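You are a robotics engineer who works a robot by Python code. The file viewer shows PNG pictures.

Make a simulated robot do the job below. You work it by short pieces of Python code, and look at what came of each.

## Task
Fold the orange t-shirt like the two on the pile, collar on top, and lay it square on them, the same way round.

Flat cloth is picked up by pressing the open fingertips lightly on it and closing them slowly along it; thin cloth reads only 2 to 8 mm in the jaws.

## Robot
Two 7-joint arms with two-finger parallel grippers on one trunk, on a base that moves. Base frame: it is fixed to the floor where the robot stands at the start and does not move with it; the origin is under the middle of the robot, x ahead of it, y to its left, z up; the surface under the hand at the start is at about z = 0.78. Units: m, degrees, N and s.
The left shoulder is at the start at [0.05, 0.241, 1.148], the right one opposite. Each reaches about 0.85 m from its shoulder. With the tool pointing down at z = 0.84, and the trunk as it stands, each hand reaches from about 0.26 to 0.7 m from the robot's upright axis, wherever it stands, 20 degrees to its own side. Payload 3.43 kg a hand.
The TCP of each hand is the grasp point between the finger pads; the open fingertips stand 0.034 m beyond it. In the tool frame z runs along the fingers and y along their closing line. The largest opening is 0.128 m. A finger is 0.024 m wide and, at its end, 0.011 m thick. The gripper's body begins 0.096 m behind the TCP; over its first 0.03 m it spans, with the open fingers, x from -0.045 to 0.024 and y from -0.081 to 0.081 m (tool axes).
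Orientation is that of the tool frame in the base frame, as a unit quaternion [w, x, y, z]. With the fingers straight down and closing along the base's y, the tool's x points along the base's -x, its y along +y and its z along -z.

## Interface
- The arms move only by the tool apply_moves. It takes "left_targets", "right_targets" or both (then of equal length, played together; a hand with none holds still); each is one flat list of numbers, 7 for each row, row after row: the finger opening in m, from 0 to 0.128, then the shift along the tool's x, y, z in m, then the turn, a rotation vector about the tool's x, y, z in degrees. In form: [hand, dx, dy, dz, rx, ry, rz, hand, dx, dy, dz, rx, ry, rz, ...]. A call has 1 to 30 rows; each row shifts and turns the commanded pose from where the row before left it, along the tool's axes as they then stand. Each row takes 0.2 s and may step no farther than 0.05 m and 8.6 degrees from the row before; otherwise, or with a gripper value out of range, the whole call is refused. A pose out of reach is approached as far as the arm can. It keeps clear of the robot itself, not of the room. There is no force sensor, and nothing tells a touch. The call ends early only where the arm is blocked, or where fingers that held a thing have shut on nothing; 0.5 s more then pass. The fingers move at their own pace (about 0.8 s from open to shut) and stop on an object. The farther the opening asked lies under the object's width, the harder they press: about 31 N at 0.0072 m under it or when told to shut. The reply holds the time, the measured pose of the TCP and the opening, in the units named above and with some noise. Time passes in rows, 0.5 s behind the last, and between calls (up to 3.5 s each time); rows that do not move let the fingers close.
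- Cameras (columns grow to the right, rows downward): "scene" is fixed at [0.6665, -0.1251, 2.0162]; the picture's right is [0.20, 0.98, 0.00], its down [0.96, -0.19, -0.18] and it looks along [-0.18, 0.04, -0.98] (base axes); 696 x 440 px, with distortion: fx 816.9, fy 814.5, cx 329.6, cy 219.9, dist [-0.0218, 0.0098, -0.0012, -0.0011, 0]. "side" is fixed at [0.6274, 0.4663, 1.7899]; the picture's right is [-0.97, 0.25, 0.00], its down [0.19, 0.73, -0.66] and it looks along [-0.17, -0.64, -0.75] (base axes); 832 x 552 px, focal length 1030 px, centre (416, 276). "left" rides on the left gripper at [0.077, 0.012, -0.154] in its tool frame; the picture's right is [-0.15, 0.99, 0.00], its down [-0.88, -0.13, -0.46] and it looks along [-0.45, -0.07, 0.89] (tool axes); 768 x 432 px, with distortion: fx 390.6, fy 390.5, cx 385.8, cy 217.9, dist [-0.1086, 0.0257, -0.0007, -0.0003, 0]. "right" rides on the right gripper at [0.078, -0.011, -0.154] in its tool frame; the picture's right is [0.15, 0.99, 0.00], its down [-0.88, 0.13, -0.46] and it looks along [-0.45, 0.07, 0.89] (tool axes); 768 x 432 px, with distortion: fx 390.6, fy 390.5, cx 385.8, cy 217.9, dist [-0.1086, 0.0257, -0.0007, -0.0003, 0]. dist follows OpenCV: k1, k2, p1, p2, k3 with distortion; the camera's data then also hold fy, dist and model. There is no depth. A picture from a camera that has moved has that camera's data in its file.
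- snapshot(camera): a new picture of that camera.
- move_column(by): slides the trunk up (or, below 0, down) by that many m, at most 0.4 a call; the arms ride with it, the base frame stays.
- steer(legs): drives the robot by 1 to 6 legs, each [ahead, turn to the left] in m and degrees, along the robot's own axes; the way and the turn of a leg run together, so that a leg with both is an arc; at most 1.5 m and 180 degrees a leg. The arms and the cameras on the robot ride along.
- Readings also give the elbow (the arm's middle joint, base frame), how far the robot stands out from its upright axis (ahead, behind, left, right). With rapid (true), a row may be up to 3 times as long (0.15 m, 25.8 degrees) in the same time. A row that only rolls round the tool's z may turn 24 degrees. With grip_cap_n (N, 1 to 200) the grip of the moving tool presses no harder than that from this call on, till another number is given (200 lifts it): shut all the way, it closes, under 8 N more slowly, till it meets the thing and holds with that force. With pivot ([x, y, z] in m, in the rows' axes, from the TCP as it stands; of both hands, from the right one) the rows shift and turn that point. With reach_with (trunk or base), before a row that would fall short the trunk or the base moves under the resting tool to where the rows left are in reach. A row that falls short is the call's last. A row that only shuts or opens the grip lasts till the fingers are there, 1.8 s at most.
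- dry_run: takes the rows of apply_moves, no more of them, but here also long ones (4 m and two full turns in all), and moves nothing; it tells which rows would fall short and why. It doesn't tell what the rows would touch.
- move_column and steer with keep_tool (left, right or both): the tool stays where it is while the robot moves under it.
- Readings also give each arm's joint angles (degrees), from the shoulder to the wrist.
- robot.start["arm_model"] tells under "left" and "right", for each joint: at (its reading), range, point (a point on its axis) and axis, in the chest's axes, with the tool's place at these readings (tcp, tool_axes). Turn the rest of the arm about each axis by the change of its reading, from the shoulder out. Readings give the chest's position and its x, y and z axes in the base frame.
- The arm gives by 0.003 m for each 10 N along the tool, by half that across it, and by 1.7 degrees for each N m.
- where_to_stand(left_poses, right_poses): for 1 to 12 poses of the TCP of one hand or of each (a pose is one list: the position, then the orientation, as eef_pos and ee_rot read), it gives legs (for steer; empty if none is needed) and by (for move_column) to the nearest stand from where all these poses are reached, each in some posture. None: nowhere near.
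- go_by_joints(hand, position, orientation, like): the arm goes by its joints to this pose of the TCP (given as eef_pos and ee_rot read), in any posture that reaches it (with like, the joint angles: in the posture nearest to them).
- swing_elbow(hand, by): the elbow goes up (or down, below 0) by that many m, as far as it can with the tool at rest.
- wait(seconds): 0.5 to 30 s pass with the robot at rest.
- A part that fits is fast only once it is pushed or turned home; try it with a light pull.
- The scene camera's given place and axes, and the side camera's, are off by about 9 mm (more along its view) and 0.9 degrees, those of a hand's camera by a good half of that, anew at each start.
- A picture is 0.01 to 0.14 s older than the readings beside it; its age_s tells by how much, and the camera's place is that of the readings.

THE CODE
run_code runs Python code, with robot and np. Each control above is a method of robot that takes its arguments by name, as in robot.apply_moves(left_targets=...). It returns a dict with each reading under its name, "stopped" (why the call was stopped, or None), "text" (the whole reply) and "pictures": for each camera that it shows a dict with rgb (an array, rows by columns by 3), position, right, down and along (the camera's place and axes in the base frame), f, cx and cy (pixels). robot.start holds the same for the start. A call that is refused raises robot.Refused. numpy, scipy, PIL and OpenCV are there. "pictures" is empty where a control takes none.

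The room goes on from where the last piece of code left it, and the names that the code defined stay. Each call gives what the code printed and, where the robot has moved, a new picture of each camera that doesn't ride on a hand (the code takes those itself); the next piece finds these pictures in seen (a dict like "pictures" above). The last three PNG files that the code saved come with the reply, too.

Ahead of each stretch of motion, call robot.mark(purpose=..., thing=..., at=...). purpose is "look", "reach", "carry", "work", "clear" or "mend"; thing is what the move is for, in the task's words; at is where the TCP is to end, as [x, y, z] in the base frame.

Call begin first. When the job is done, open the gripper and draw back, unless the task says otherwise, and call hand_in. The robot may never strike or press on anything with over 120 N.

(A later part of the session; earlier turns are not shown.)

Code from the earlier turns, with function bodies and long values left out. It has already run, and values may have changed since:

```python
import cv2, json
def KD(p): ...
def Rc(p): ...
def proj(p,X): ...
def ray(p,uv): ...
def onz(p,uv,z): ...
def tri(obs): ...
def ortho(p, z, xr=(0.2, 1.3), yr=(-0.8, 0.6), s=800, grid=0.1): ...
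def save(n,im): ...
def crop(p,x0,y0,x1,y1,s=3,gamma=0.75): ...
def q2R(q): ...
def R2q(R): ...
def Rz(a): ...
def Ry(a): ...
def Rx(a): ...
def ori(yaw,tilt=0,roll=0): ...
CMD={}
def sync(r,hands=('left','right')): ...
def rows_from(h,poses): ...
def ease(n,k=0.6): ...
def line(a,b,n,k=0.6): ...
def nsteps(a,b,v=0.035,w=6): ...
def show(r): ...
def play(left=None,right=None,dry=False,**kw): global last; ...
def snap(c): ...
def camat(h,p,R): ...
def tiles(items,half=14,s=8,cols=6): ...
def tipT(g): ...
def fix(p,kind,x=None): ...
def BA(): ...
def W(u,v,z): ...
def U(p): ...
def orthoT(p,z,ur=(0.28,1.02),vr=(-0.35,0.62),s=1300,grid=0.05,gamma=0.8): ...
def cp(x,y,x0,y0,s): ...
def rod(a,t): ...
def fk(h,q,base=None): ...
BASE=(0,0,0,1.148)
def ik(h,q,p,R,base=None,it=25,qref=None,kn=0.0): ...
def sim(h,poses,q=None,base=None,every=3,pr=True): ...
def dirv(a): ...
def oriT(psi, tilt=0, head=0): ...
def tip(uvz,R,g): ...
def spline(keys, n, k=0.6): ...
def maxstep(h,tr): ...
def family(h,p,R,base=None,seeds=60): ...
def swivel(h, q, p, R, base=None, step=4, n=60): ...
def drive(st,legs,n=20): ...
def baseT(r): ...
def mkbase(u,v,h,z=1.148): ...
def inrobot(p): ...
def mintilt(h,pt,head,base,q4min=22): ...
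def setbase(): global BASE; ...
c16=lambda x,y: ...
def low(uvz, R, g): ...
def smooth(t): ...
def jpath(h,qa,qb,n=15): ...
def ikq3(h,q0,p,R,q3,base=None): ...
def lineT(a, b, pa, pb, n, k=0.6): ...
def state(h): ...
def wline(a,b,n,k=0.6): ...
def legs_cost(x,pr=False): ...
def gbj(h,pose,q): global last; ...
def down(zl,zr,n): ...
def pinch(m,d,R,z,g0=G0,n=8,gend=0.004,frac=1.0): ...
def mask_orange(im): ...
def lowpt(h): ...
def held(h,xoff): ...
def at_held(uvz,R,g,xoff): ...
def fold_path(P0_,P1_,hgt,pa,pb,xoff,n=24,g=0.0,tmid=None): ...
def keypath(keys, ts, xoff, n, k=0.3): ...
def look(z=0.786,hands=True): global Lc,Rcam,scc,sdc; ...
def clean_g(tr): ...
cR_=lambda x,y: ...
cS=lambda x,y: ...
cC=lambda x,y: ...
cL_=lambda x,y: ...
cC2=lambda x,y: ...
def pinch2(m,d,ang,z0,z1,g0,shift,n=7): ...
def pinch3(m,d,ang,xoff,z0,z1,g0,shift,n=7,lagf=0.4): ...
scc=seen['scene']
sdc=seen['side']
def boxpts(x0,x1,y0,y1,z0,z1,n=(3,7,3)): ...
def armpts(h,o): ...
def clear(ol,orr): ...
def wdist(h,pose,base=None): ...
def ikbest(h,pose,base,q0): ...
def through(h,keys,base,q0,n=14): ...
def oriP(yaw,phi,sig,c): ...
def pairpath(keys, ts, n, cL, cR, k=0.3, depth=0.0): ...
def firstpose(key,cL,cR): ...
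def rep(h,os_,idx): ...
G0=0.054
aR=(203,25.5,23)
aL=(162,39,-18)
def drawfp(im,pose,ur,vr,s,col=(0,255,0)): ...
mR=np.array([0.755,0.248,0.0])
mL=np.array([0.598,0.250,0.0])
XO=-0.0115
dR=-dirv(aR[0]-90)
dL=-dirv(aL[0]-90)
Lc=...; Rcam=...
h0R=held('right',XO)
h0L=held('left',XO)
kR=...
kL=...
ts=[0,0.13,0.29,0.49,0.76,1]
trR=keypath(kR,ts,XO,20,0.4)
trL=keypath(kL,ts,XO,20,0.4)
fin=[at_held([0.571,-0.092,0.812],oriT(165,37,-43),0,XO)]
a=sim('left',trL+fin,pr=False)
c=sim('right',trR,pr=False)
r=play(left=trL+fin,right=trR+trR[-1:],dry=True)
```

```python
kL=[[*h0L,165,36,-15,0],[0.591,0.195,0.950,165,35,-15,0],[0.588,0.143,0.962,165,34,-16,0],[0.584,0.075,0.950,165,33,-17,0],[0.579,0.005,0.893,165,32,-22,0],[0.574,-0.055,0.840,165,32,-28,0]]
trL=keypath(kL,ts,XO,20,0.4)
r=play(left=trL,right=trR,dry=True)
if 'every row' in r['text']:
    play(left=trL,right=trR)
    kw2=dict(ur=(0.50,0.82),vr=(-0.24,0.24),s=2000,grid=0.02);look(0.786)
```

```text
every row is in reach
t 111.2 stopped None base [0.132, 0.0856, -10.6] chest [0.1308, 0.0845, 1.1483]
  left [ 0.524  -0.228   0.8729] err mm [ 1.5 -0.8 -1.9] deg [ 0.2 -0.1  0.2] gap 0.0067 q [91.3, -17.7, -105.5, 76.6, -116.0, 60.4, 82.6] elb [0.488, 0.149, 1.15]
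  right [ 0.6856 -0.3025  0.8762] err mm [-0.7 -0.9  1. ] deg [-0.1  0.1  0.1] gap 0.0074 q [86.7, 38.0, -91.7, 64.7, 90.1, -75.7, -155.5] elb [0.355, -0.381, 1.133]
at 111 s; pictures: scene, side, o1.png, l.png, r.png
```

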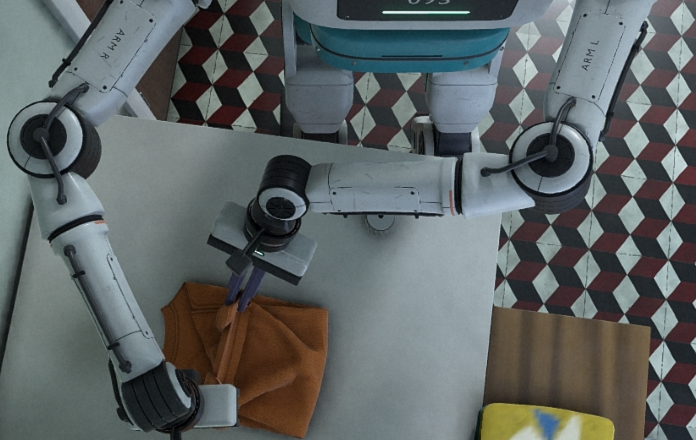

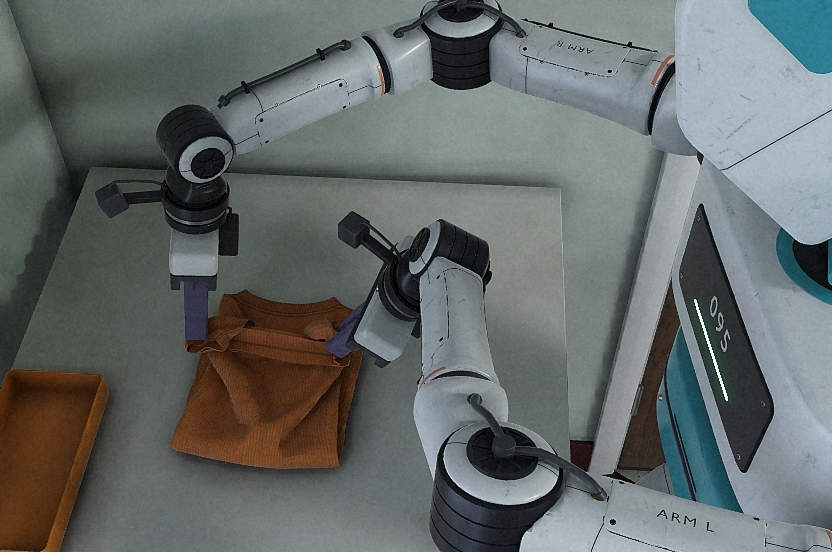

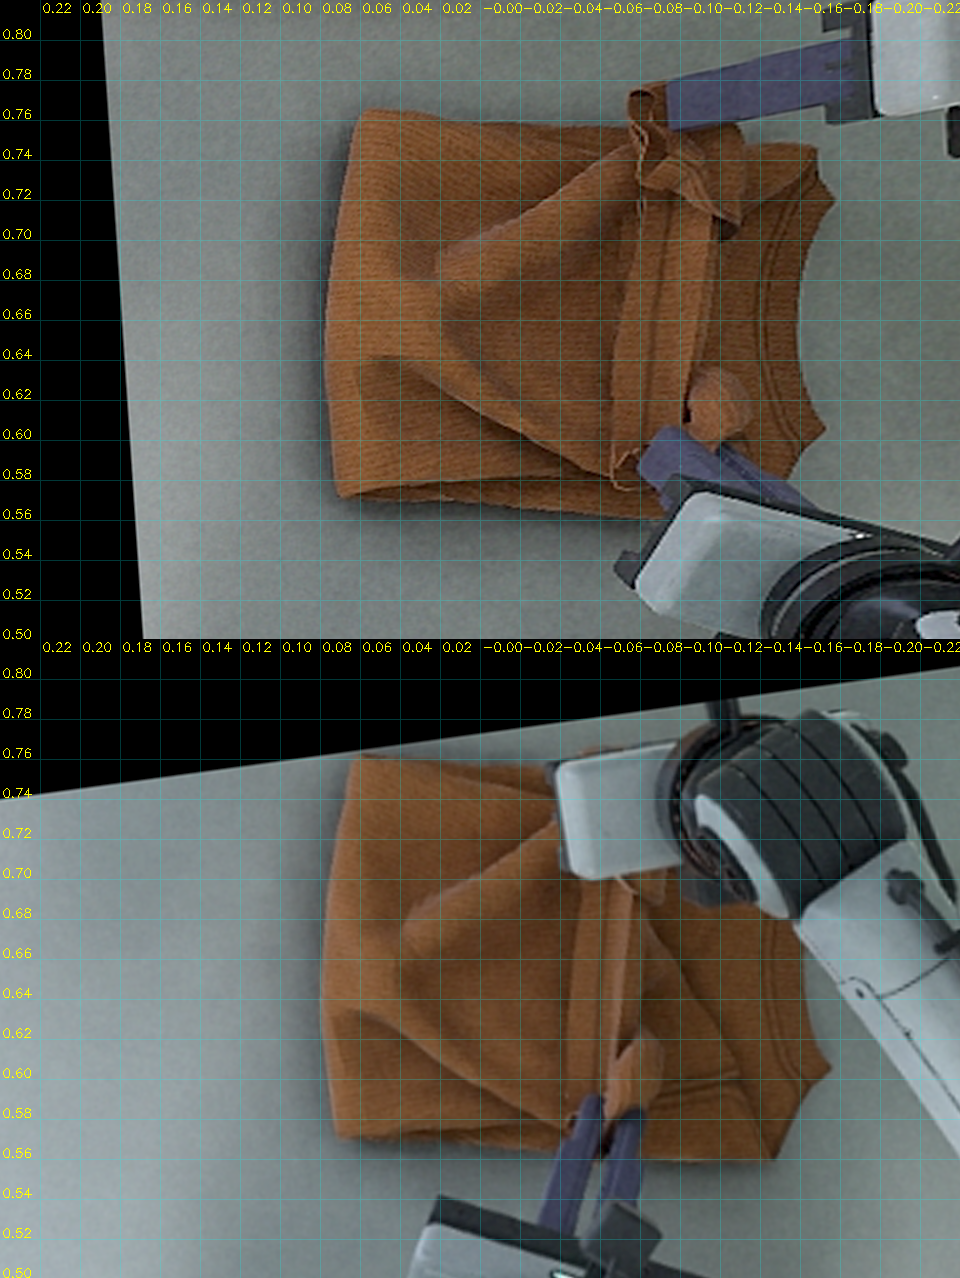

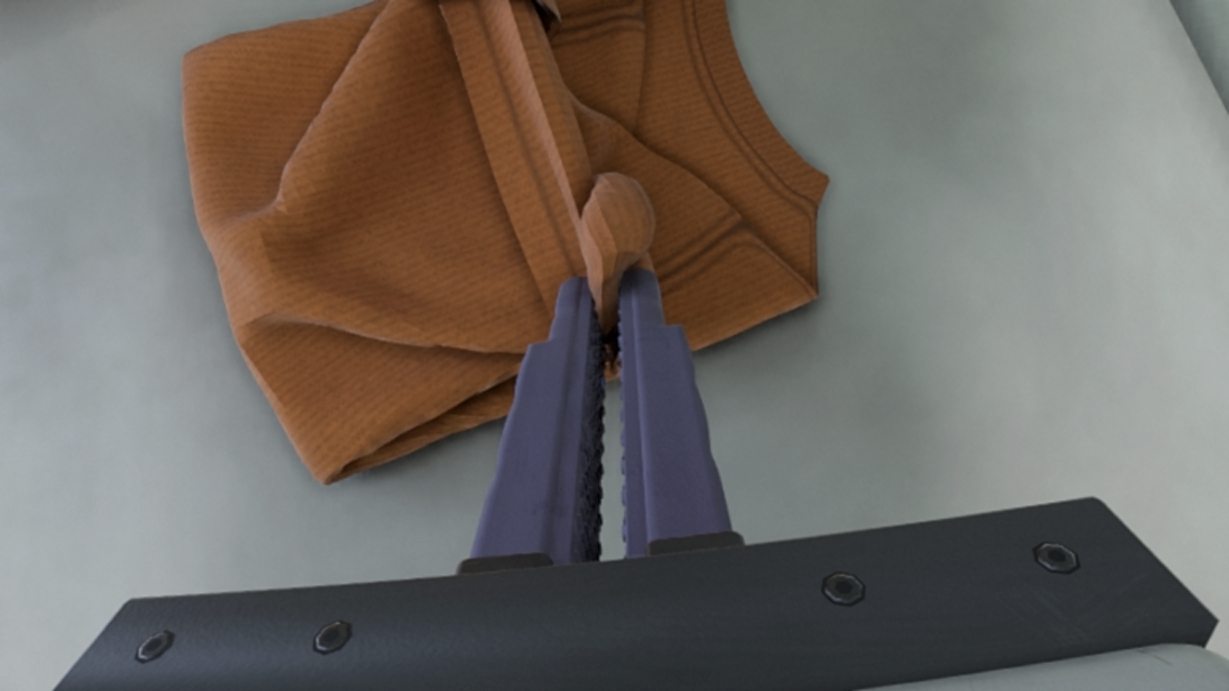

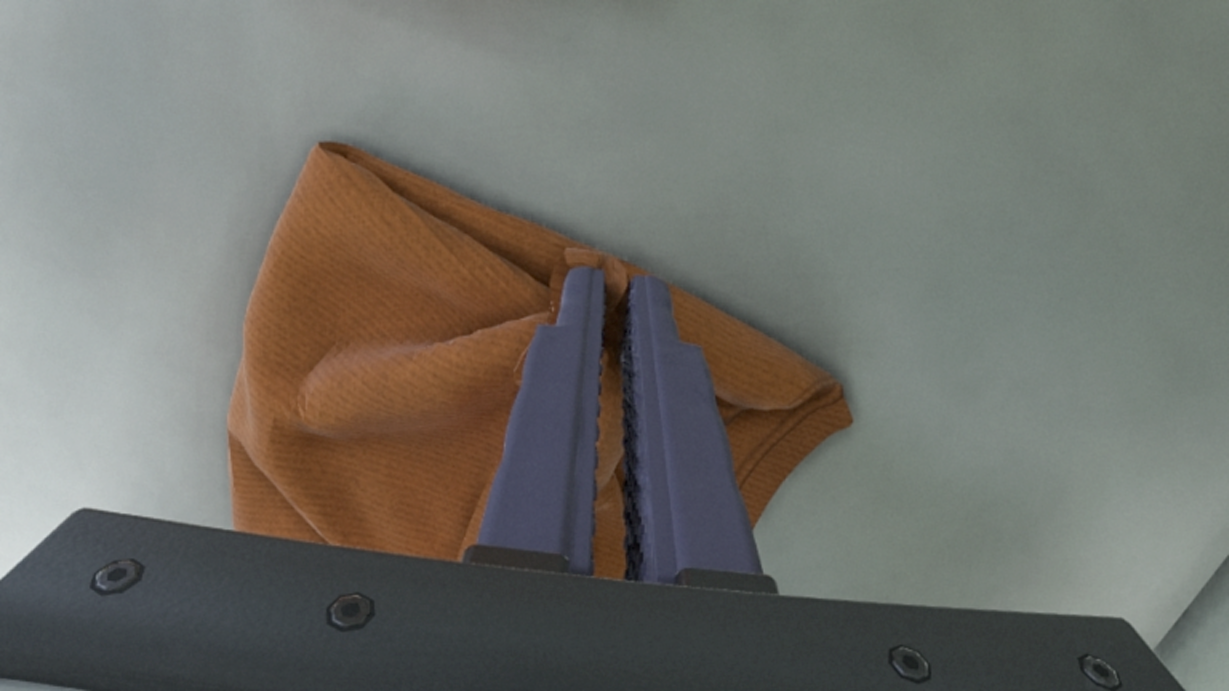

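```python
h0R=held('right',XO);h0L=held('left',XO)
kR=[[*h0R,190,10,40,0],[0.741,-0.078,0.824,189,11,50,0],[0.7415,-0.085,0.812,188,12,55,0]]
kL=[[*h0L,165,32,-28,0],[0.571,-0.068,0.824,166,33,-32,0],[0.569,-0.075,0.812,167,34,-35,0]]
trR=keypath(kR,[0,0.55,1],XO,4,0.6);trL=keypath(kL,[0,0.55,1],XO,4,0.6)
kR=[[0.7415,-0.085,0.812,188,12,55,0.008],[0.742,-0.092,0.814,188,12,55,0.022],[0.742,-0.103,0.821,188,11,50,0.040],[0.741,-0.110,0.842,187,9,40,0.054],[0.740,-0.106,0.872,186,7,20,0.06]]
kL=[[0.569,-0.075,0.812,167,34,-35,0.008],[0.568,-0.082,0.815,167,35,-38,0.022],[0.567,-0.092,0.824,167,36,-42,0.040],[0.567,-0.098,0.845,168,36,-45,0.054],[0.569,-0.092,0.875,169,35,-45,0.06]]
trR+=keypath(kR,[0,0.22,0.48,0.74,1],XO,9,0.2);trL+=keypath(kL,[0,0.22,0.48,0.74,1],XO,9,0.2)
a=sim('left',trL,pr=False);c=sim('right',trR,pr=False);rep('left',a,[3,6,9,12]);rep('right',c,[3,6,9,12]);print(clear(a,c),maxstep('left',trL),maxstep('right',trR))
r=play(left=trL,right=trR,dry=True)
if 'every row' in r['text']:
    play(left=trL[:4],right=trR[:4])
    robot.mark(purpose='clear',thing='hem of the orange t-shirt',at=[float(x) for x in trR[-1][0]])
    play(left=trL[4:],right=trR[4:])
    look(0.790)
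```

```text
l 3 tip [ 0.579 -0.077  0.818] q [  87.  -18. -107.   76. -121.   55.   87.] elb [0.41 0.3  1.13] wr [0.46 0.01 1.04] 
  l 6 tip [ 0.577 -0.087  0.823] q [  86.  -17. -106.   76. -121.   53.   87.] elb [0.41 0.3  1.12] wr [0.46 0.01 1.04] 
  l 9 tip [ 0.577 -0.099  0.845] q [  87.  -16. -103.   76. -118.   52.   85.] elb [0.42 0.3  1.13] wr [0.46 0.01 1.06] 
  l 12 tip [ 0.579 -0.093  0.88 ] q [  91.  -15. -100.   77. -113.   55.   83.] elb [0.42 0.31 1.15] wr [0.47 0.02 1.1 ] 
  r 3 tip [ 0.753 -0.084  0.814] q [  83.   40.  -90.   61.   93.  -72. -160.] elb [ 0.45 -0.26  1.12] wr [ 0.72 -0.13  1.08] 
  r 6 tip [ 0.753 -0.095  0.817] q [  83.   41.  -90.   61.   93.  -73. -161.] elb [ 0.45 -0.26  1.12] wr [ 0.72 -0.14  1.08] 
  r 9 tip [ 0.753 -0.108  0.838] q [  86.   42.  -91.   62.   91.  -76. -159.] elb [ 0.45 -0.27  1.13] wr [ 0.72 -0.14  1.1 ] 
  r 12 tip [ 0.751 -0.105  0.873] q [  90.   40.  -92.   63.   90.  -82. -154.] elb [ 0.45 -0.26  1.15] wr [ 0.72 -0.12  1.14] 
[0.076 0.083 0.09  0.095 0.097 0.099 0.101 0.101 0.1   0.097 0.093 0.088
 0.083] (np.float64(0.013), np.float64(1.7)) (np.float64(0.013), np.float64(1.4))
every row is in reach
t 112.6 stopped None base [0.132, 0.0856, -10.6] chest [0.1306, 0.0847, 1.148]
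  left [ 0.5143 -0.2428  0.8445] err mm [ 1.5 -1.  -1.6] deg [ 0.3 -0.3  0.4] gap 0.0067 q [84.5, -17.8, -105.0, 74.8, -122.8, 57.2, 85.5] elb [0.486, 0.148, 1.115]
  right [ 0.6807 -0.3239  0.8478] err mm [-0.4 -0.4  0.9] deg [-0.3  0.  -0. ] gap 0.0074 q [83.1, 40.2, -91.0, 61.5, 93.1, -71.9, -159.7] elb [0.345, -0.389, 1.118]
t 115.1 stopped None base [0.132, 0.0856, -10.6] chest [0.1307, 0.0846, 1.148]
  left [ 0.5118 -0.2564  0.9064] err mm [ 1.3 -1.  -1.9] deg [-0.  -0.1  0.2] gap 0.0585 q [87.9, -15.1, -97.0, 76.5, -115.9, 57.3, 81.8] elb [0.495, 0.16, 1.135]
  right [ 0.6745 -0.3397  0.9079] err mm [-0.  -0.6  0.8] deg [ 0.2 -0.2 -0.2] gap 0.0585 q [90.0, 39.9, -91.3, 63.4, 89.2, -81.8, -154.2] elb [0.348, -0.388, 1.148]
at 115 s; pictures: scene, side, o1.png, l.png, r.png
```

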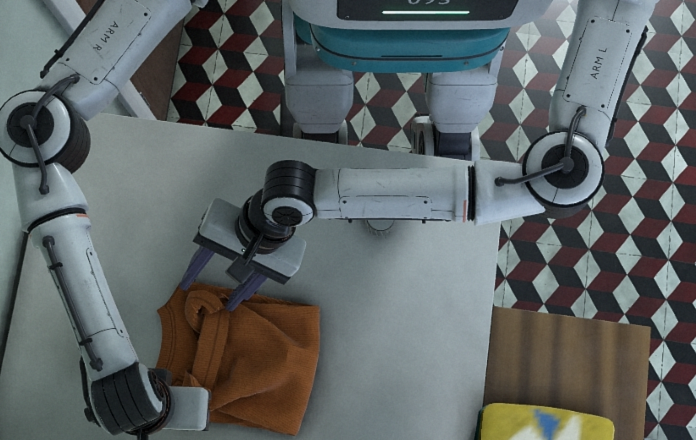

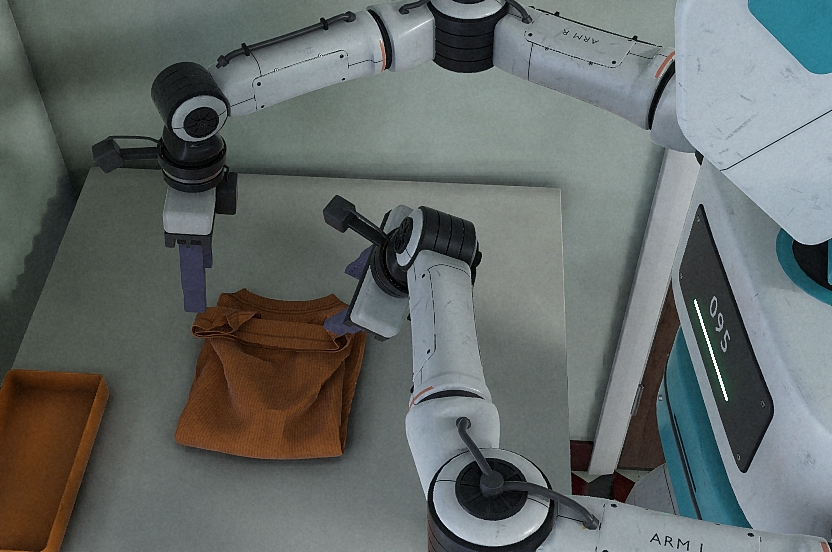

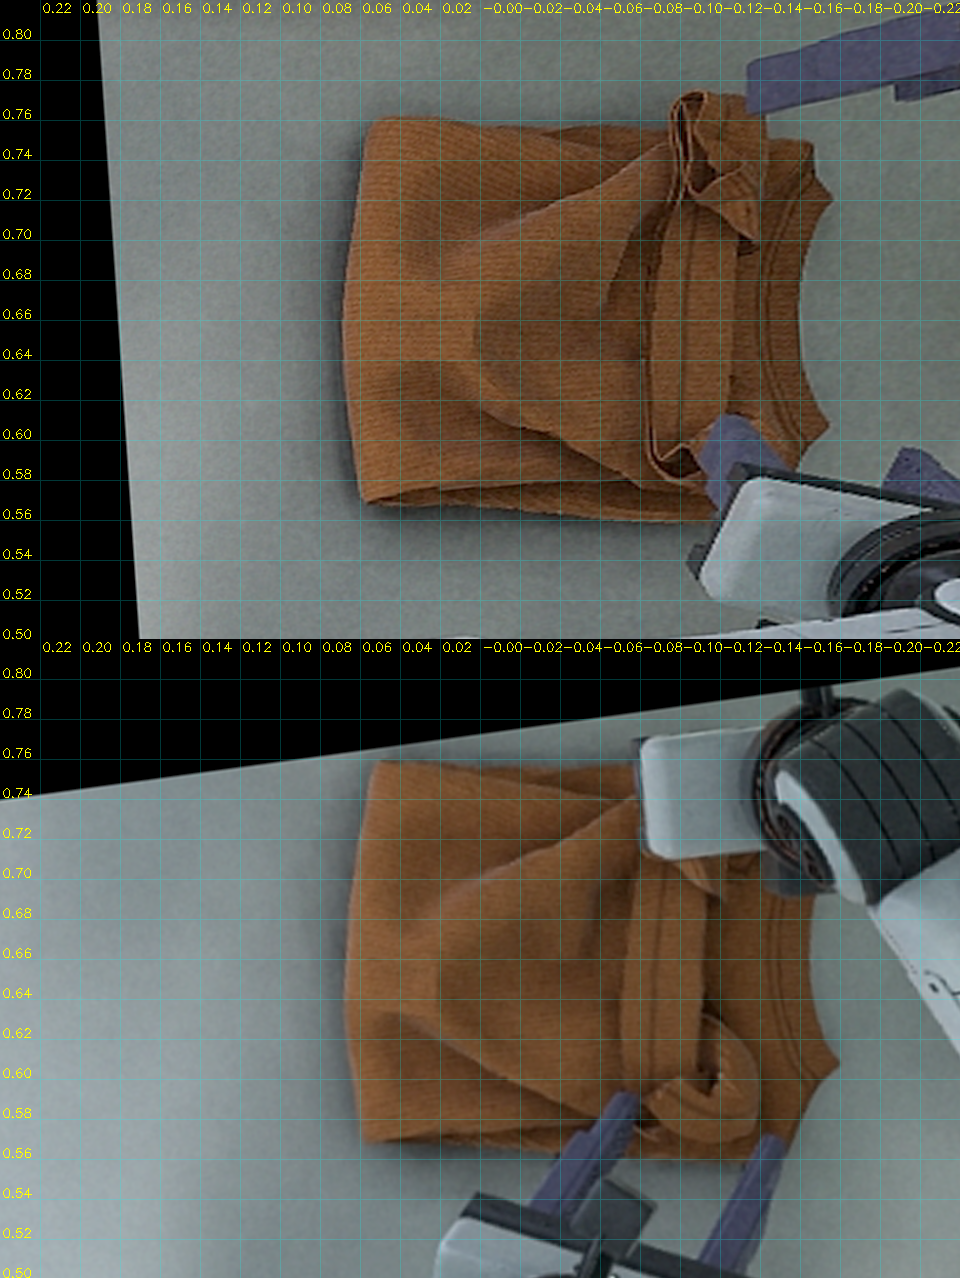

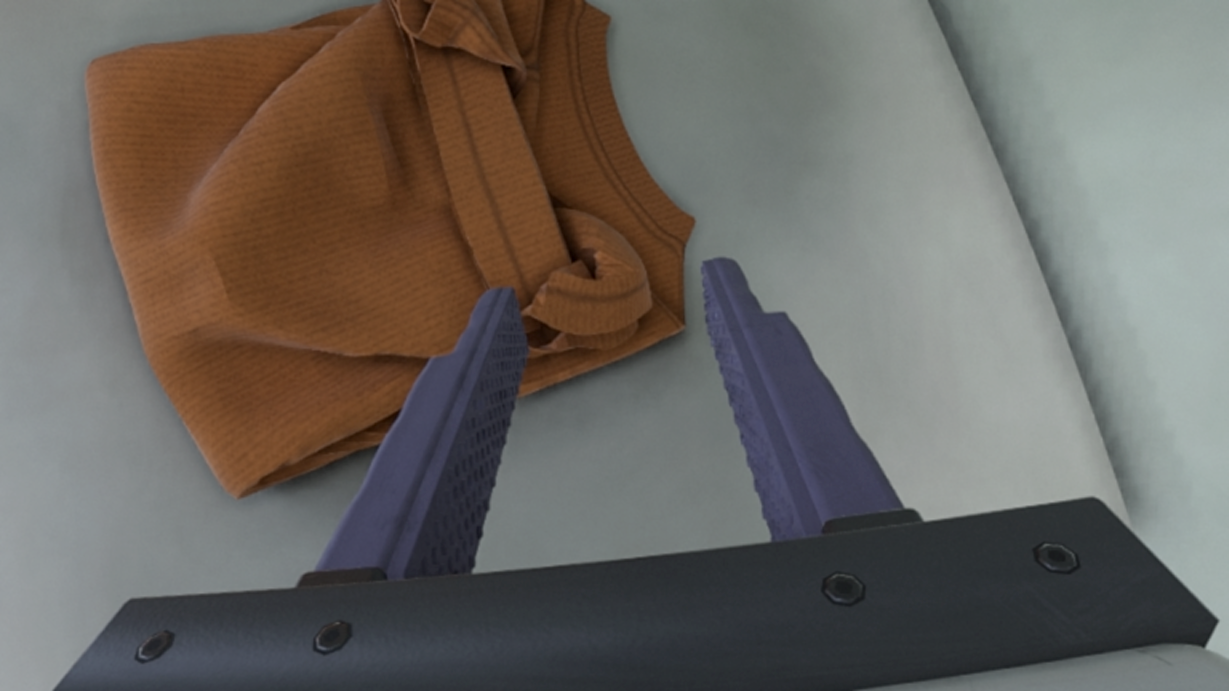

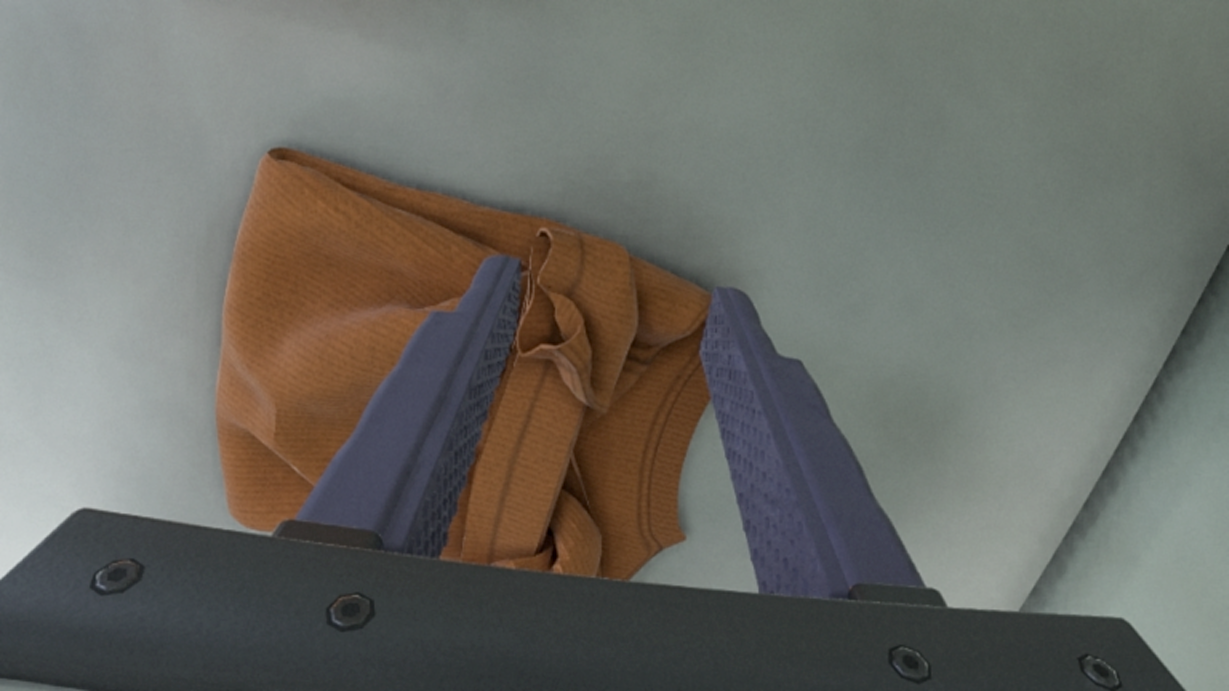

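```python
fL,fR,fS,fC=fix(Lc,'left'),fix(Rcam,'right'),fix(sdc,'side'),fix(scc,'scene')
def T(obs):
    X,res=tri(obs);print(U(X).round(4),res)
print('near nose corner');T([(fL,(239/1.6,496/1.6)),(fS,(341,456)),(fC,(319,307))])
print('far nose corner');T([(fL,(88/1.6,66/1.6)),(fR,(270/1.6,151/1.6)),(fS,(175,440))])
print('near neck tip');T([(fL,(695/1.6,219/1.6)),(fR,(686/1.6,539/1.6)),(fS,(334,294)),(fC,(157,310))])
print('far neck tip');T([(fL,(611/1.6,18/1.6)),(fS,(246,289))])
print('near shoulder');T([(fL,(686/1.6,328/1.6)),(fC,(180,283))])
for hh in (14,16,18,20):
    b=mkbase(0.098,0.123,hh);o=[]
    for key in ([0.665,0.05,0.79,-1,-20,19,0,0.074,0],[0.885,0.412,1.075,-90,72,14,-5,0.074,0],[0.885,0.412,1.075,-90,80,14,-5,0.074,0],[0.90,0.412,1.075,-90,80,12,-6,0.074,0]):
        l0,r0=firstpose(key,1,1);o.append((wdist('left',l0,b),wdist('right',r0,b)))
    print(hh,np.array(o).tolist())
save('a.png',crop(sdc,160,270,400,480,5,0.8))
```

```text
near nose corner
[0.5701 0.0584 0.7862] [array([-1. ,  0.3]), array([0.1, 0.4]), array([-0.6, -0. ])]
far nose corner
[0.7609 0.0517 0.7923] [array([0.8, 4. ]), array([-0.4, -0.8]), array([-1.4, -1.4])]
near neck tip
[ 0.6086 -0.1819  0.7811] [array([-1.4,  4.1]), array([0.7, 1.1]), array([-1.4, -0.7]), array([-0.7,  0.8])]
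far neck tip
[ 0.7217 -0.1814  0.7849] [array([-1.3,  3.5]), array([-1.3, -1.8])]
near shoulder
[ 0.5627 -0.1515  0.7935] [array([-0.6, -0.7]), array([-0.1, -0.5])]
14 [[0.49, 0.596], [0.577, 0.593], [0.569, 0.587], [0.579, 0.594]]
16 [[0.497, 0.588], [0.586, 0.584], [0.578, 0.578], [0.587, 0.586]]
18 [[0.504, 0.579], [0.594, 0.576], [0.586, 0.57], [0.596, 0.578]]
20 [[0.511, 0.571], [0.602, 0.568], [0.595, 0.562], [0.604, 0.569]]
at 115 s; pictures: a.png
```

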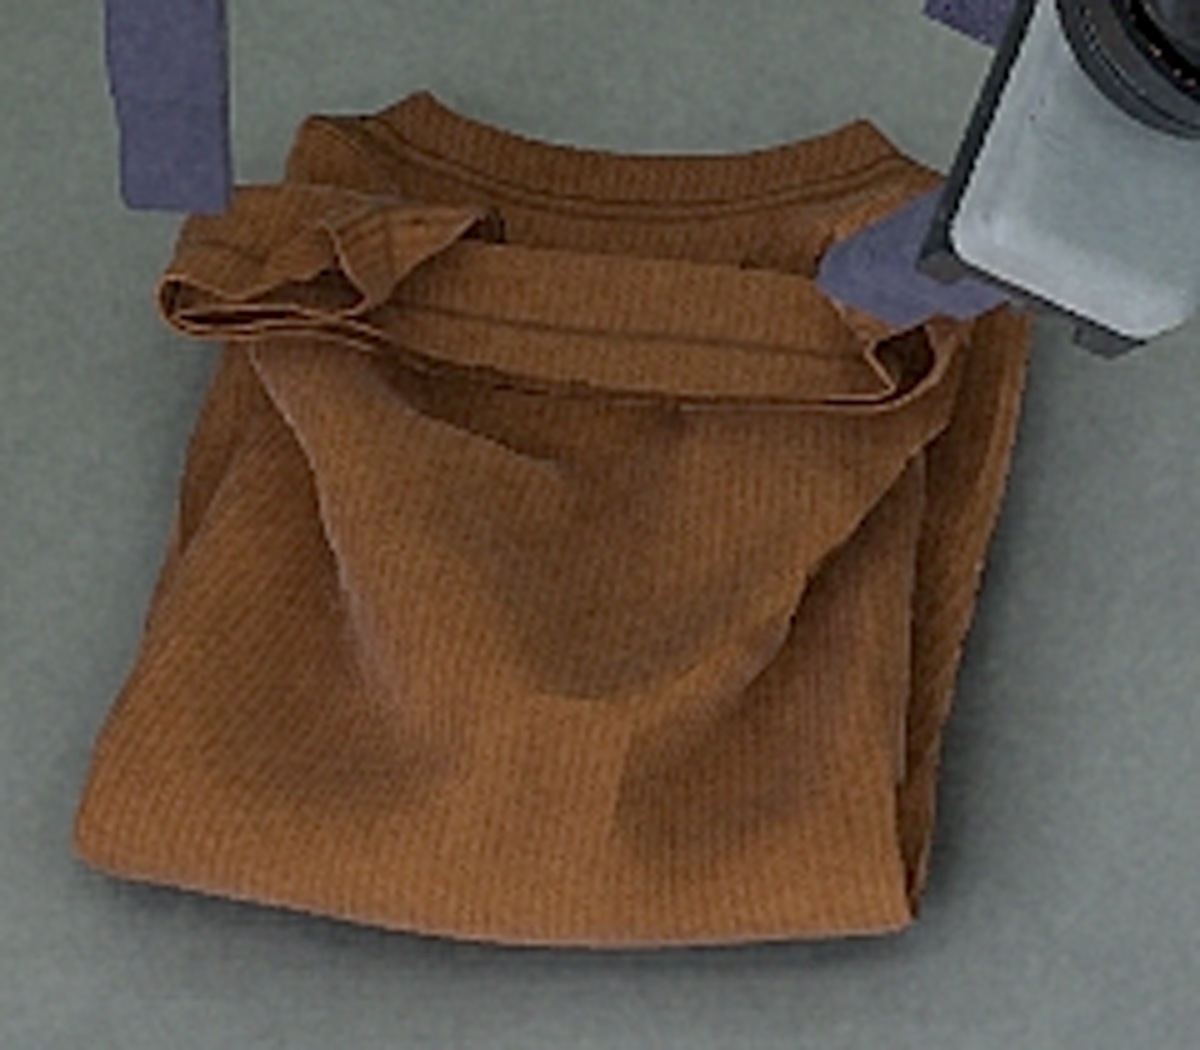

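```python
robot.mark(purpose='reach',thing='fold edge of the folded orange t-shirt',at=[float(x) for x in W(0.739,0.035,0.83)])
r=robot.steer(legs=[[0,6.5]]);last=r;sync(r);setbase();print(r['stopped'],baseT(r),BASE);print(state('left'),state('right'))
aR=(179,0,0);aL=(172,20,-8)
def nosepose(u,v,z,yaw,phi,sig,g,xoff=None):
    R=oriP(yaw,phi,sig,1)
    if xoff is None: xoff=-0.0115*min(1,max(0,sig)/6)
    return at_held([u,v,z],R,g,xoff)
G1=0.046
hR=nosepose(0.739,0.034,0.838,-3,-4,0,G1);hL=nosepose(0.585,0.042,0.838,-4,-6,19,G1)
n=10
trR=spline([CMD['right'],nosepose(0.738,0.0,0.868,0,-2,2,0.052),hR],n,0.6)
trL=line(CMD['left'],hL,n,0.6)
trL=[(p+[0,0,0.012*np.sin(np.pi*s)],R,g) for (p,R,g),s in zip(trL,ease(n,0.6))]
a=sim('left',trL,pr=False);c=sim('right',trR,pr=False);rep('left',a,[3,6,9]);rep('right',c,[3,6,9]);print(clear(a,c),maxstep('left',trL),maxstep('right',trR))
r=play(left=trL,right=trR,dry=True)
Lc=snap('left');Rcam=snap('right');Lh2,Rh2=Lc,Rcam
save('l.png',crop(Lc,0,0,768,432,1.6,0.85));save('r.png',crop(Rcam,0,0,768,432,1.6,0.8))
```

```text
None (np.float64(0.09631251400953422), np.float64(0.124523851711884), 14.600000000000001) (0.1305, 0.0841, np.float64(-3.9909130984297794), 1.148)
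(array([ 0.60161432, -0.03652875,  0.87846841,  0.06      ]), (np.float64(175.86231527132364), np.float64(35.05749511637586), np.float64(-38.03783465803467))) (array([ 0.77330882, -0.02991517,  0.87356264,  0.06      ]), (np.float64(-167.48589904944944), np.float64(7.126217610751844), np.float64(26.686239764886473)))
  l 3 tip [ 0.6   -0.008  0.876] q [  90.  -14.  -96.   76. -110.   63.   78.] elb [0.39 0.35 1.14] wr [0.49 0.07 1.11] 
  l 6 tip [0.597 0.023 0.859] q [  90.  -14.  -97.   73. -106.   67.   74.] elb [0.39 0.35 1.14] wr [0.5  0.07 1.11] 
  l 9 tip [0.596 0.042 0.842] q [  89.  -14.  -99.   71. -105.   69.   72.] elb [0.39 0.35 1.14] wr [0.51 0.07 1.1 ] 
  r 3 tip [ 0.751 -0.015  0.871] q [  91.   38.  -93.   66.   89.  -85. -142.] elb [ 0.5  -0.2   1.15] wr [ 0.73 -0.01  1.14] 
  r 6 tip [0.739 0.011 0.861] q [  90.   32.  -94.   63.   89.  -88. -134.] elb [ 0.51 -0.17  1.15] wr [0.73 0.02 1.13] 
  r 9 tip [0.739 0.034 0.838] q [  88.   26.  -94.   56.   89.  -87. -132.] elb [ 0.51 -0.14  1.14] wr [0.74 0.05 1.11] 
[0.081 0.077 0.071 0.065 0.059 0.052 0.045 0.038 0.031 0.026] (np.float64(0.011), np.float64(2.3)) (np.float64(0.013), np.float64(3.0))
every row is in reach
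at 116 s; pictures: scene, side, l.png, r.png
```

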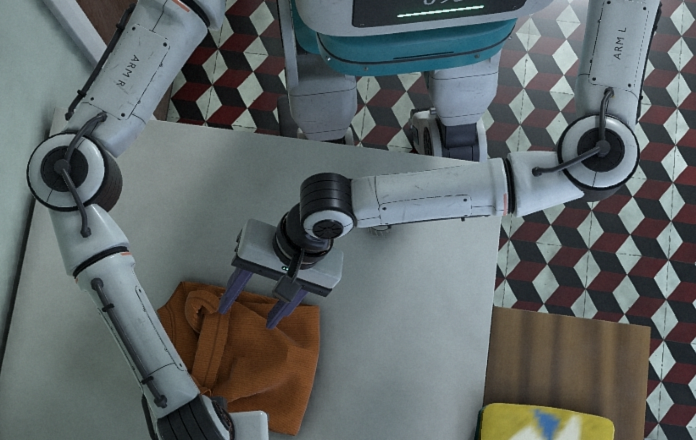

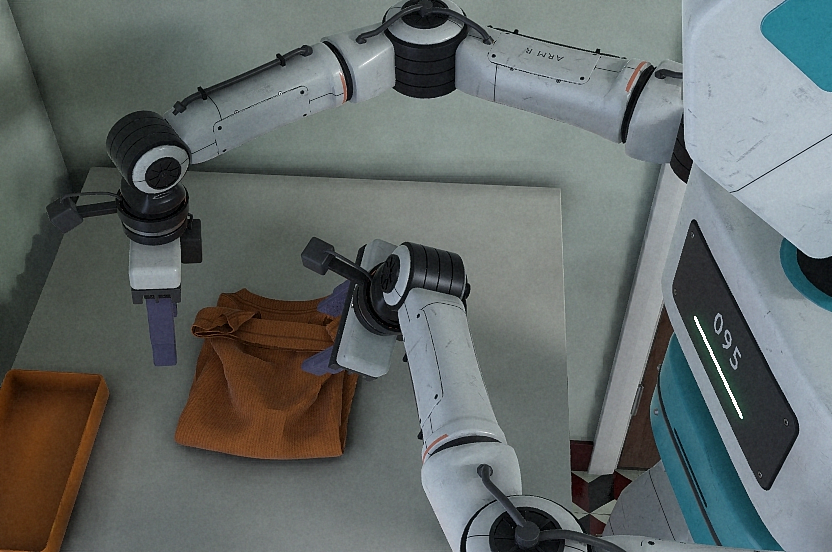

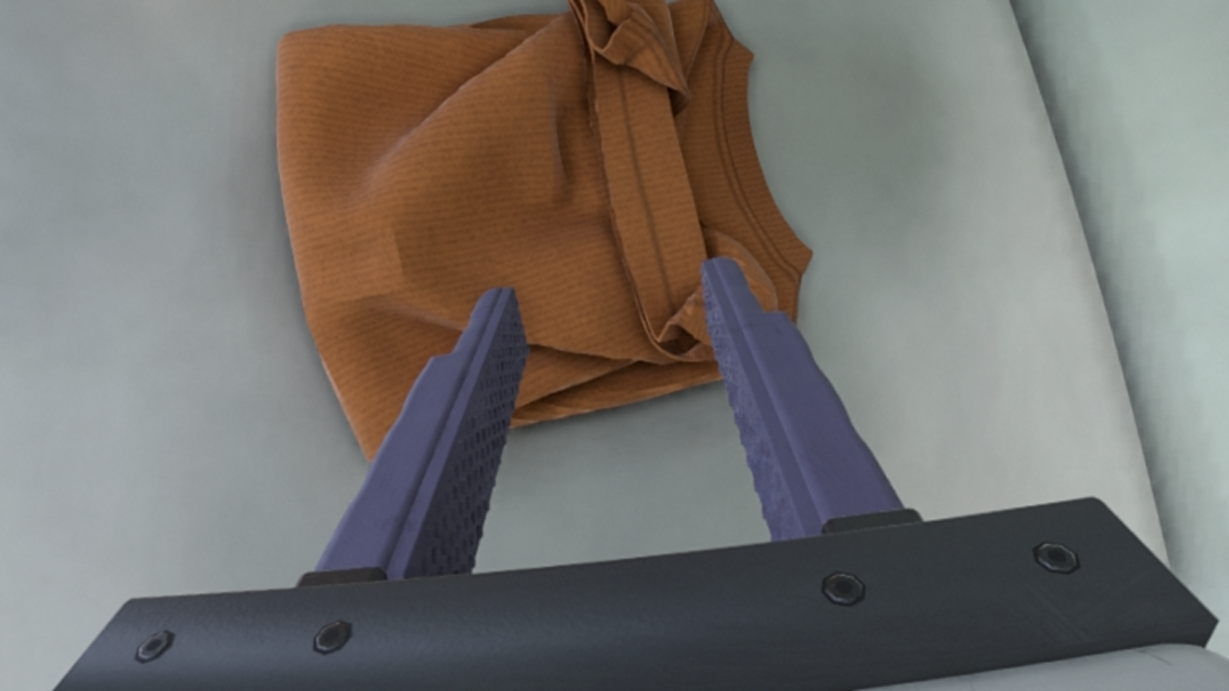

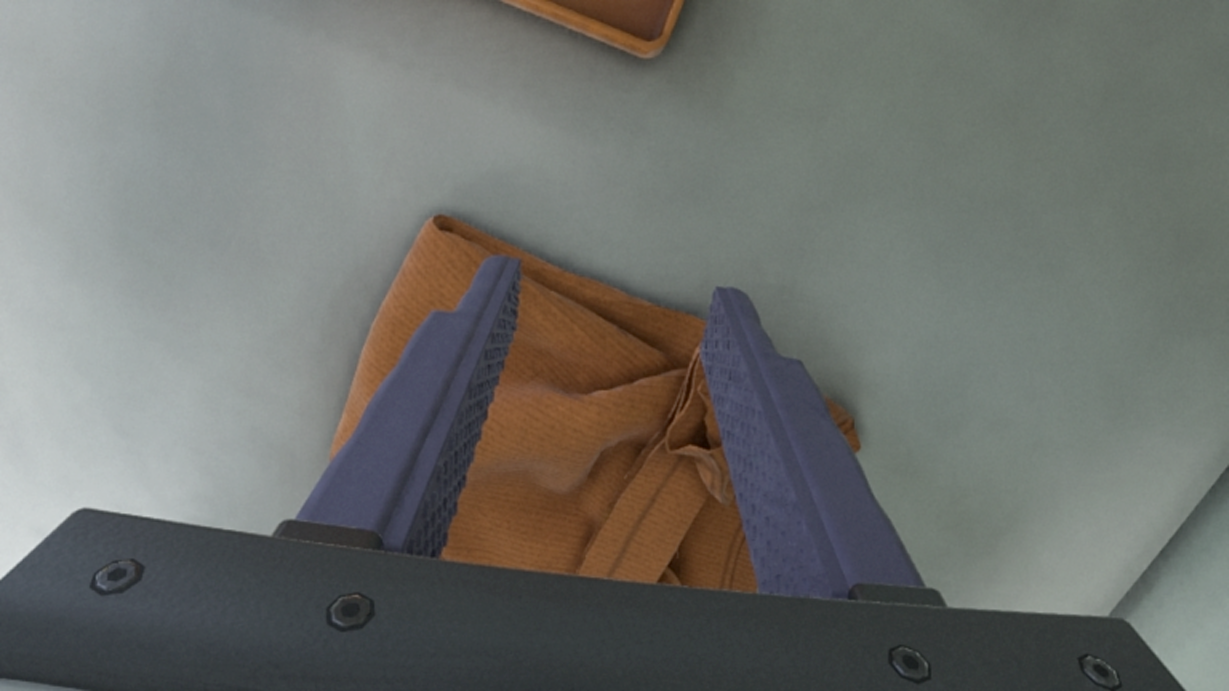

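```python
views=[fL,fix(Lh2,'left'),fR,fix(Rh2,'right')]
ur=(0.555,0.775);vr=(-0.02,0.085);s=2500
zs=np.arange(0.780,0.826,0.001)
def og(p,z):
    im=orthoT(p,z,ur=ur,vr=vr,s=s,grid=0,gamma=1).astype(np.float32);g=im[...,0]+im[...,1]
    return cv2.GaussianBlur(g,(0,0),1.2)-cv2.GaussianBlur(g,(0,0),10)
def ncc(a,b,sg=12):
    f=lambda x:cv2.GaussianBlur(x,(0,0),sg)
    return f(a*b)/np.sqrt(f(a*a)*f(b*b)+1e-6)
import matplotlib
matplotlib.use('Agg');import matplotlib.pyplot as plt
fig,ax=plt.subplots(1,4,figsize=(16,8))
for k,(i,j) in enumerate([(0,1),(2,3)]):
    C=np.array([ncc(og(views[i],z),og(views[j],z)) for z in zs]);Z=zs[C.argmax(0)];Z[C.max(0)<0.45]=np.nan
    m=ax[k].imshow(Z,extent=[vr[1],vr[0],ur[0],ur[1]],cmap='turbo',vmin=0.78,vmax=0.825);plt.colorbar(m,ax=ax[k])
ax[2].imshow(orthoT(views[1],0.795,ur=ur,vr=vr,s=s,grid=0),extent=[vr[1],vr[0],ur[0],ur[1]])
ax[3].imshow(orthoT(views[2],0.795,ur=ur,vr=vr,s=s,grid=0),extent=[vr[1],vr[0],ur[0],ur[1]])
plt.tight_layout();plt.savefig('a.png',dpi=85)
```

```text
Traceback (most recent call last):
  File "code85", line 10, in <module>
    import matplotlib
ModuleNotFoundError: No module named 'matplotlib'
at 116 s; pictures: none, as the robot has not moved
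```

```python
ims=[]
for k,(i,j) in enumerate([(0,1),(2,3)]):
    C=np.array([ncc(og(views[i],z),og(views[j],z)) for z in zs]);Z=zs[C.argmax(0)];M=C.max(0)
    col=cv2.applyColorMap(((Z-0.78)/0.045*255).astype(np.uint8),cv2.COLORMAP_TURBO)[...,::-1].copy();col[M<0.45]=0;ims.append(col)
    print('pair',i,j,' v:',[0.06,0.05,0.04,0.03,0.02,0.01,0.0])
    for u in (0.755,0.745,0.735,0.72,0.69,0.66,0.63,0.61,0.595,0.585,0.575):
        r_=int((ur[1]-u)*s);print('%.3f'%u,' '.join('%.3f(%.1f)'%(Z[r_,int((vr[1]-v)*s)],M[r_,int((vr[1]-v)*s)]) for v in (0.06,0.05,0.04,0.03,0.02,0.01,0.0)))
ims+=[orthoT(views[1],0.795,ur=ur,vr=vr,s=s,grid=0.02),orthoT(views[2],0.795,ur=ur,vr=vr,s=s,grid=0.02)]
save('a.png',np.hstack(ims))
```

```text
pair 0 1  v: [0.06, 0.05, 0.04, 0.03, 0.02, 0.01, 0.0]
0.755 0.802(0.7) 0.804(0.7) 0.804(0.6) 0.804(0.5) 0.802(0.4) 0.802(0.4) 0.800(0.5)
0.745 0.803(0.8) 0.804(0.8) 0.811(0.4) 0.817(0.5) 0.817(0.4) 0.816(0.4) 0.814(0.6)
0.735 0.804(0.9) 0.804(0.8) 0.811(0.2) 0.819(0.4) 0.821(0.4) 0.821(0.5) 0.822(0.6)
0.720 0.806(0.9) 0.808(0.7) 0.814(0.2) 0.818(0.4) 0.820(0.5) 0.817(0.5) 0.817(0.5)
0.690 0.803(0.9) 0.806(0.7) 0.814(0.5) 0.813(0.8) 0.815(0.9) 0.817(0.8) 0.823(0.8)
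0.660 0.801(0.9) 0.804(0.7) 0.812(0.6) 0.823(0.5) 0.825(0.6) 0.825(0.6) 0.825(0.7)
0.630 0.804(0.8) 0.804(0.7) 0.817(0.7) 0.823(0.6) 0.825(0.8) 0.821(0.8) 0.817(0.5)
0.610 0.799(0.7) 0.802(0.5) 0.802(0.5) 0.802(0.4) 0.825(0.7) 0.825(0.5) 0.824(0.1)
0.595 0.802(0.9) 0.803(0.8) 0.803(0.2) 0.804(0.0) 0.825(0.1) 0.797(0.0) 0.807(0.0)
0.585 0.803(0.9) 0.805(0.5) 0.825(0.0) 0.792(0.2) 0.798(0.1) 0.793(0.1) 0.825(-0.2)
0.575 0.802(0.5) 0.780(0.2) 0.825(-0.1) 0.783(0.2) 0.792(0.1) 0.780(0.1) 0.815(0.2)
pair 2 3  v: [0.06, 0.05, 0.04, 0.03, 0.02, 0.01, 0.0]
0.755 0.800(0.8) 0.801(0.8) 0.800(0.9) 0.803(0.8) 0.780(0.6) 0.780(0.7) 0.780(0.8)
0.745 0.800(0.9) 0.800(0.7) 0.809(0.4) 0.814(0.6) 0.817(0.1) 0.780(0.2) 0.783(0.6)
0.735 0.801(0.9) 0.801(0.7) 0.810(0.4) 0.813(0.3) 0.817(0.2) 0.815(-0.0) 0.803(0.2)
0.720 0.802(0.9) 0.803(0.6) 0.811(0.3) 0.817(0.3) 0.814(0.2) 0.793(0.2) 0.811(0.2)
0.690 0.803(0.9) 0.805(0.3) 0.821(0.4) 0.780(0.0) 0.780(-0.0) 0.815(0.1) 0.825(0.2)
0.660 0.803(0.5) 0.789(0.4) 0.794(0.3) 0.821(0.4) 0.822(0.3) 0.825(0.2) 0.808(0.1)
0.630 0.808(0.3) 0.787(0.1) 0.806(0.3) 0.807(0.3) 0.780(0.1) 0.816(-0.1) 0.797(-0.2)
0.610 0.790(0.2) 0.820(0.0) 0.820(0.1) 0.821(0.2) 0.800(0.0) 0.780(0.3) 0.793(0.4)
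0.595 0.819(0.1) 0.819(0.1) 0.810(0.2) 0.787(0.1) 0.780(0.2) 0.820(0.2) 0.820(0.2)
0.585 0.813(-0.0) 0.798(0.1) 0.809(0.0) 0.785(0.2) 0.787(0.4) 0.810(0.3) 0.809(0.2)
0.575 0.788(0.1) 0.788(0.2) 0.791(0.1) 0.797(0.1) 0.780(0.4) 0.801(0.2) 0.799(0.1)
at 116 s; pictures: a.png
```

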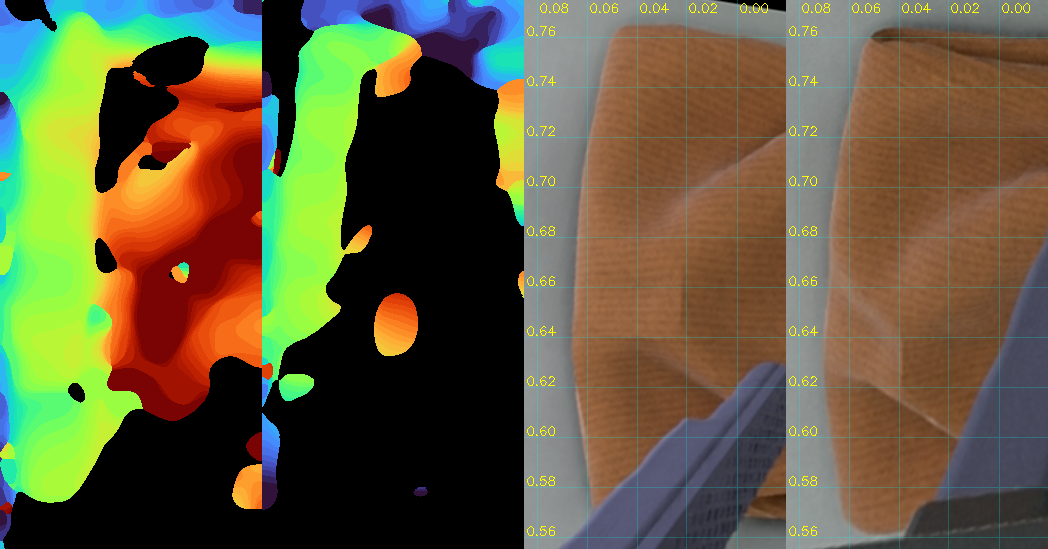

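```python
G1=0.044
angR=(-4,-4,0);angL=(-1,-6,21)
cR=np.array([0.739,0.044,0.7950]);cL=np.array([0.584,0.051,0.7905])
pR=nosepose(*cR,*angR,G1);pL=nosepose(*cL,*angL,G1)
n=14
trR=spline([CMD['right'],nosepose(0.750,0.012,0.866,2,-2,2,0.052),nosepose(0.740,0.041,0.838,-3,-4,0,0.045),pR],n,0.6)
trL=spline([CMD['left'],nosepose(0.589,0.018,0.868,-2,-10,26,0.052),nosepose(0.584,0.048,0.836,-1,-7,22,0.045),pL],n,0.6)
a=sim('left',trL,pr=False);c=sim('right',trR,pr=False);rep('left',a,[4,9,13]);rep('right',c,[4,9,13]);print(clear(a,c),maxstep('left',trL),maxstep('right',trR))
r=play(left=trL,right=trR,dry=True)
if 'every row' in r['text']:
    play(left=trL,right=trR)
    Lc=snap('left');Rcam=snap('right');sdc=snap('side')
    save('l.png',crop(Lc,0,0,768,432,1.6,0.85));save('r.png',crop(Rcam,0,0,768,432,1.6,0.8));save('a.png',crop(sdc,140,270,400,480,4,0.8))
```

```text
l 4 tip [0.6   0.007 0.875] q [  91.  -14.  -98.   78. -112.   65.   83.] elb [0.39 0.35 1.15] wr [0.48 0.06 1.11] 
  l 9 tip [0.595 0.05  0.83 ] q [  88.  -13. -101.   76. -110.   68.   80.] elb [0.39 0.36 1.13] wr [0.5  0.08 1.08] 
  l 13 tip [0.595 0.051 0.795] q [  85.  -14. -104.   73. -111.   66.   79.] elb [0.39 0.35 1.12] wr [0.5  0.08 1.05] 
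  r 4 tip [0.759 0.001 0.869] q [  90.   33.  -93.   60.   89.  -86. -143.] elb [ 0.51 -0.18  1.15] wr [0.74 0.   1.14] 
  r 9 tip [0.74  0.042 0.831] q [  87.   25.  -95.   55.   89.  -87. -132.] elb [ 0.51 -0.13  1.13] wr [0.74 0.06 1.1 ] 
  r 13 tip [0.739 0.044 0.795] q [  84.   24.  -95.   53.   88.  -83. -132.] elb [ 0.51 -0.13  1.11] wr [0.74 0.06 1.06] 
[0.082 0.079 0.075 0.071 0.065 0.057 0.053 0.048 0.041 0.039 0.038 0.037
 0.037 0.037] (np.float64(0.016), np.float64(2.6)) (np.float64(0.016), np.float64(2.6))
every row is in reach
t 119.2 stopped None base [0.1311, 0.0874, -4.0] chest [0.1308, 0.0846, 1.15]
  left [ 0.5699 -0.1329  0.8262] err mm [0.2 1.  0. ] deg [-0.3  0.1 -0.2] gap 0.0444 q [84.0, -13.3, -103.4, 73.2, -112.0, 65.3, 79.3] elb [0.485, 0.211, 1.114]
  right [ 0.7155 -0.1916  0.829 ] err mm [0.2 0.2 0.1] deg [ 0.1  0.2 -0. ] gap 0.0444 q [83.2, 23.4, -94.5, 52.2, 86.8, -83.6, -131.9] elb [0.446, -0.284, 1.114]
at 119 s; pictures: scene, side, l.png, r.png, a.png
```

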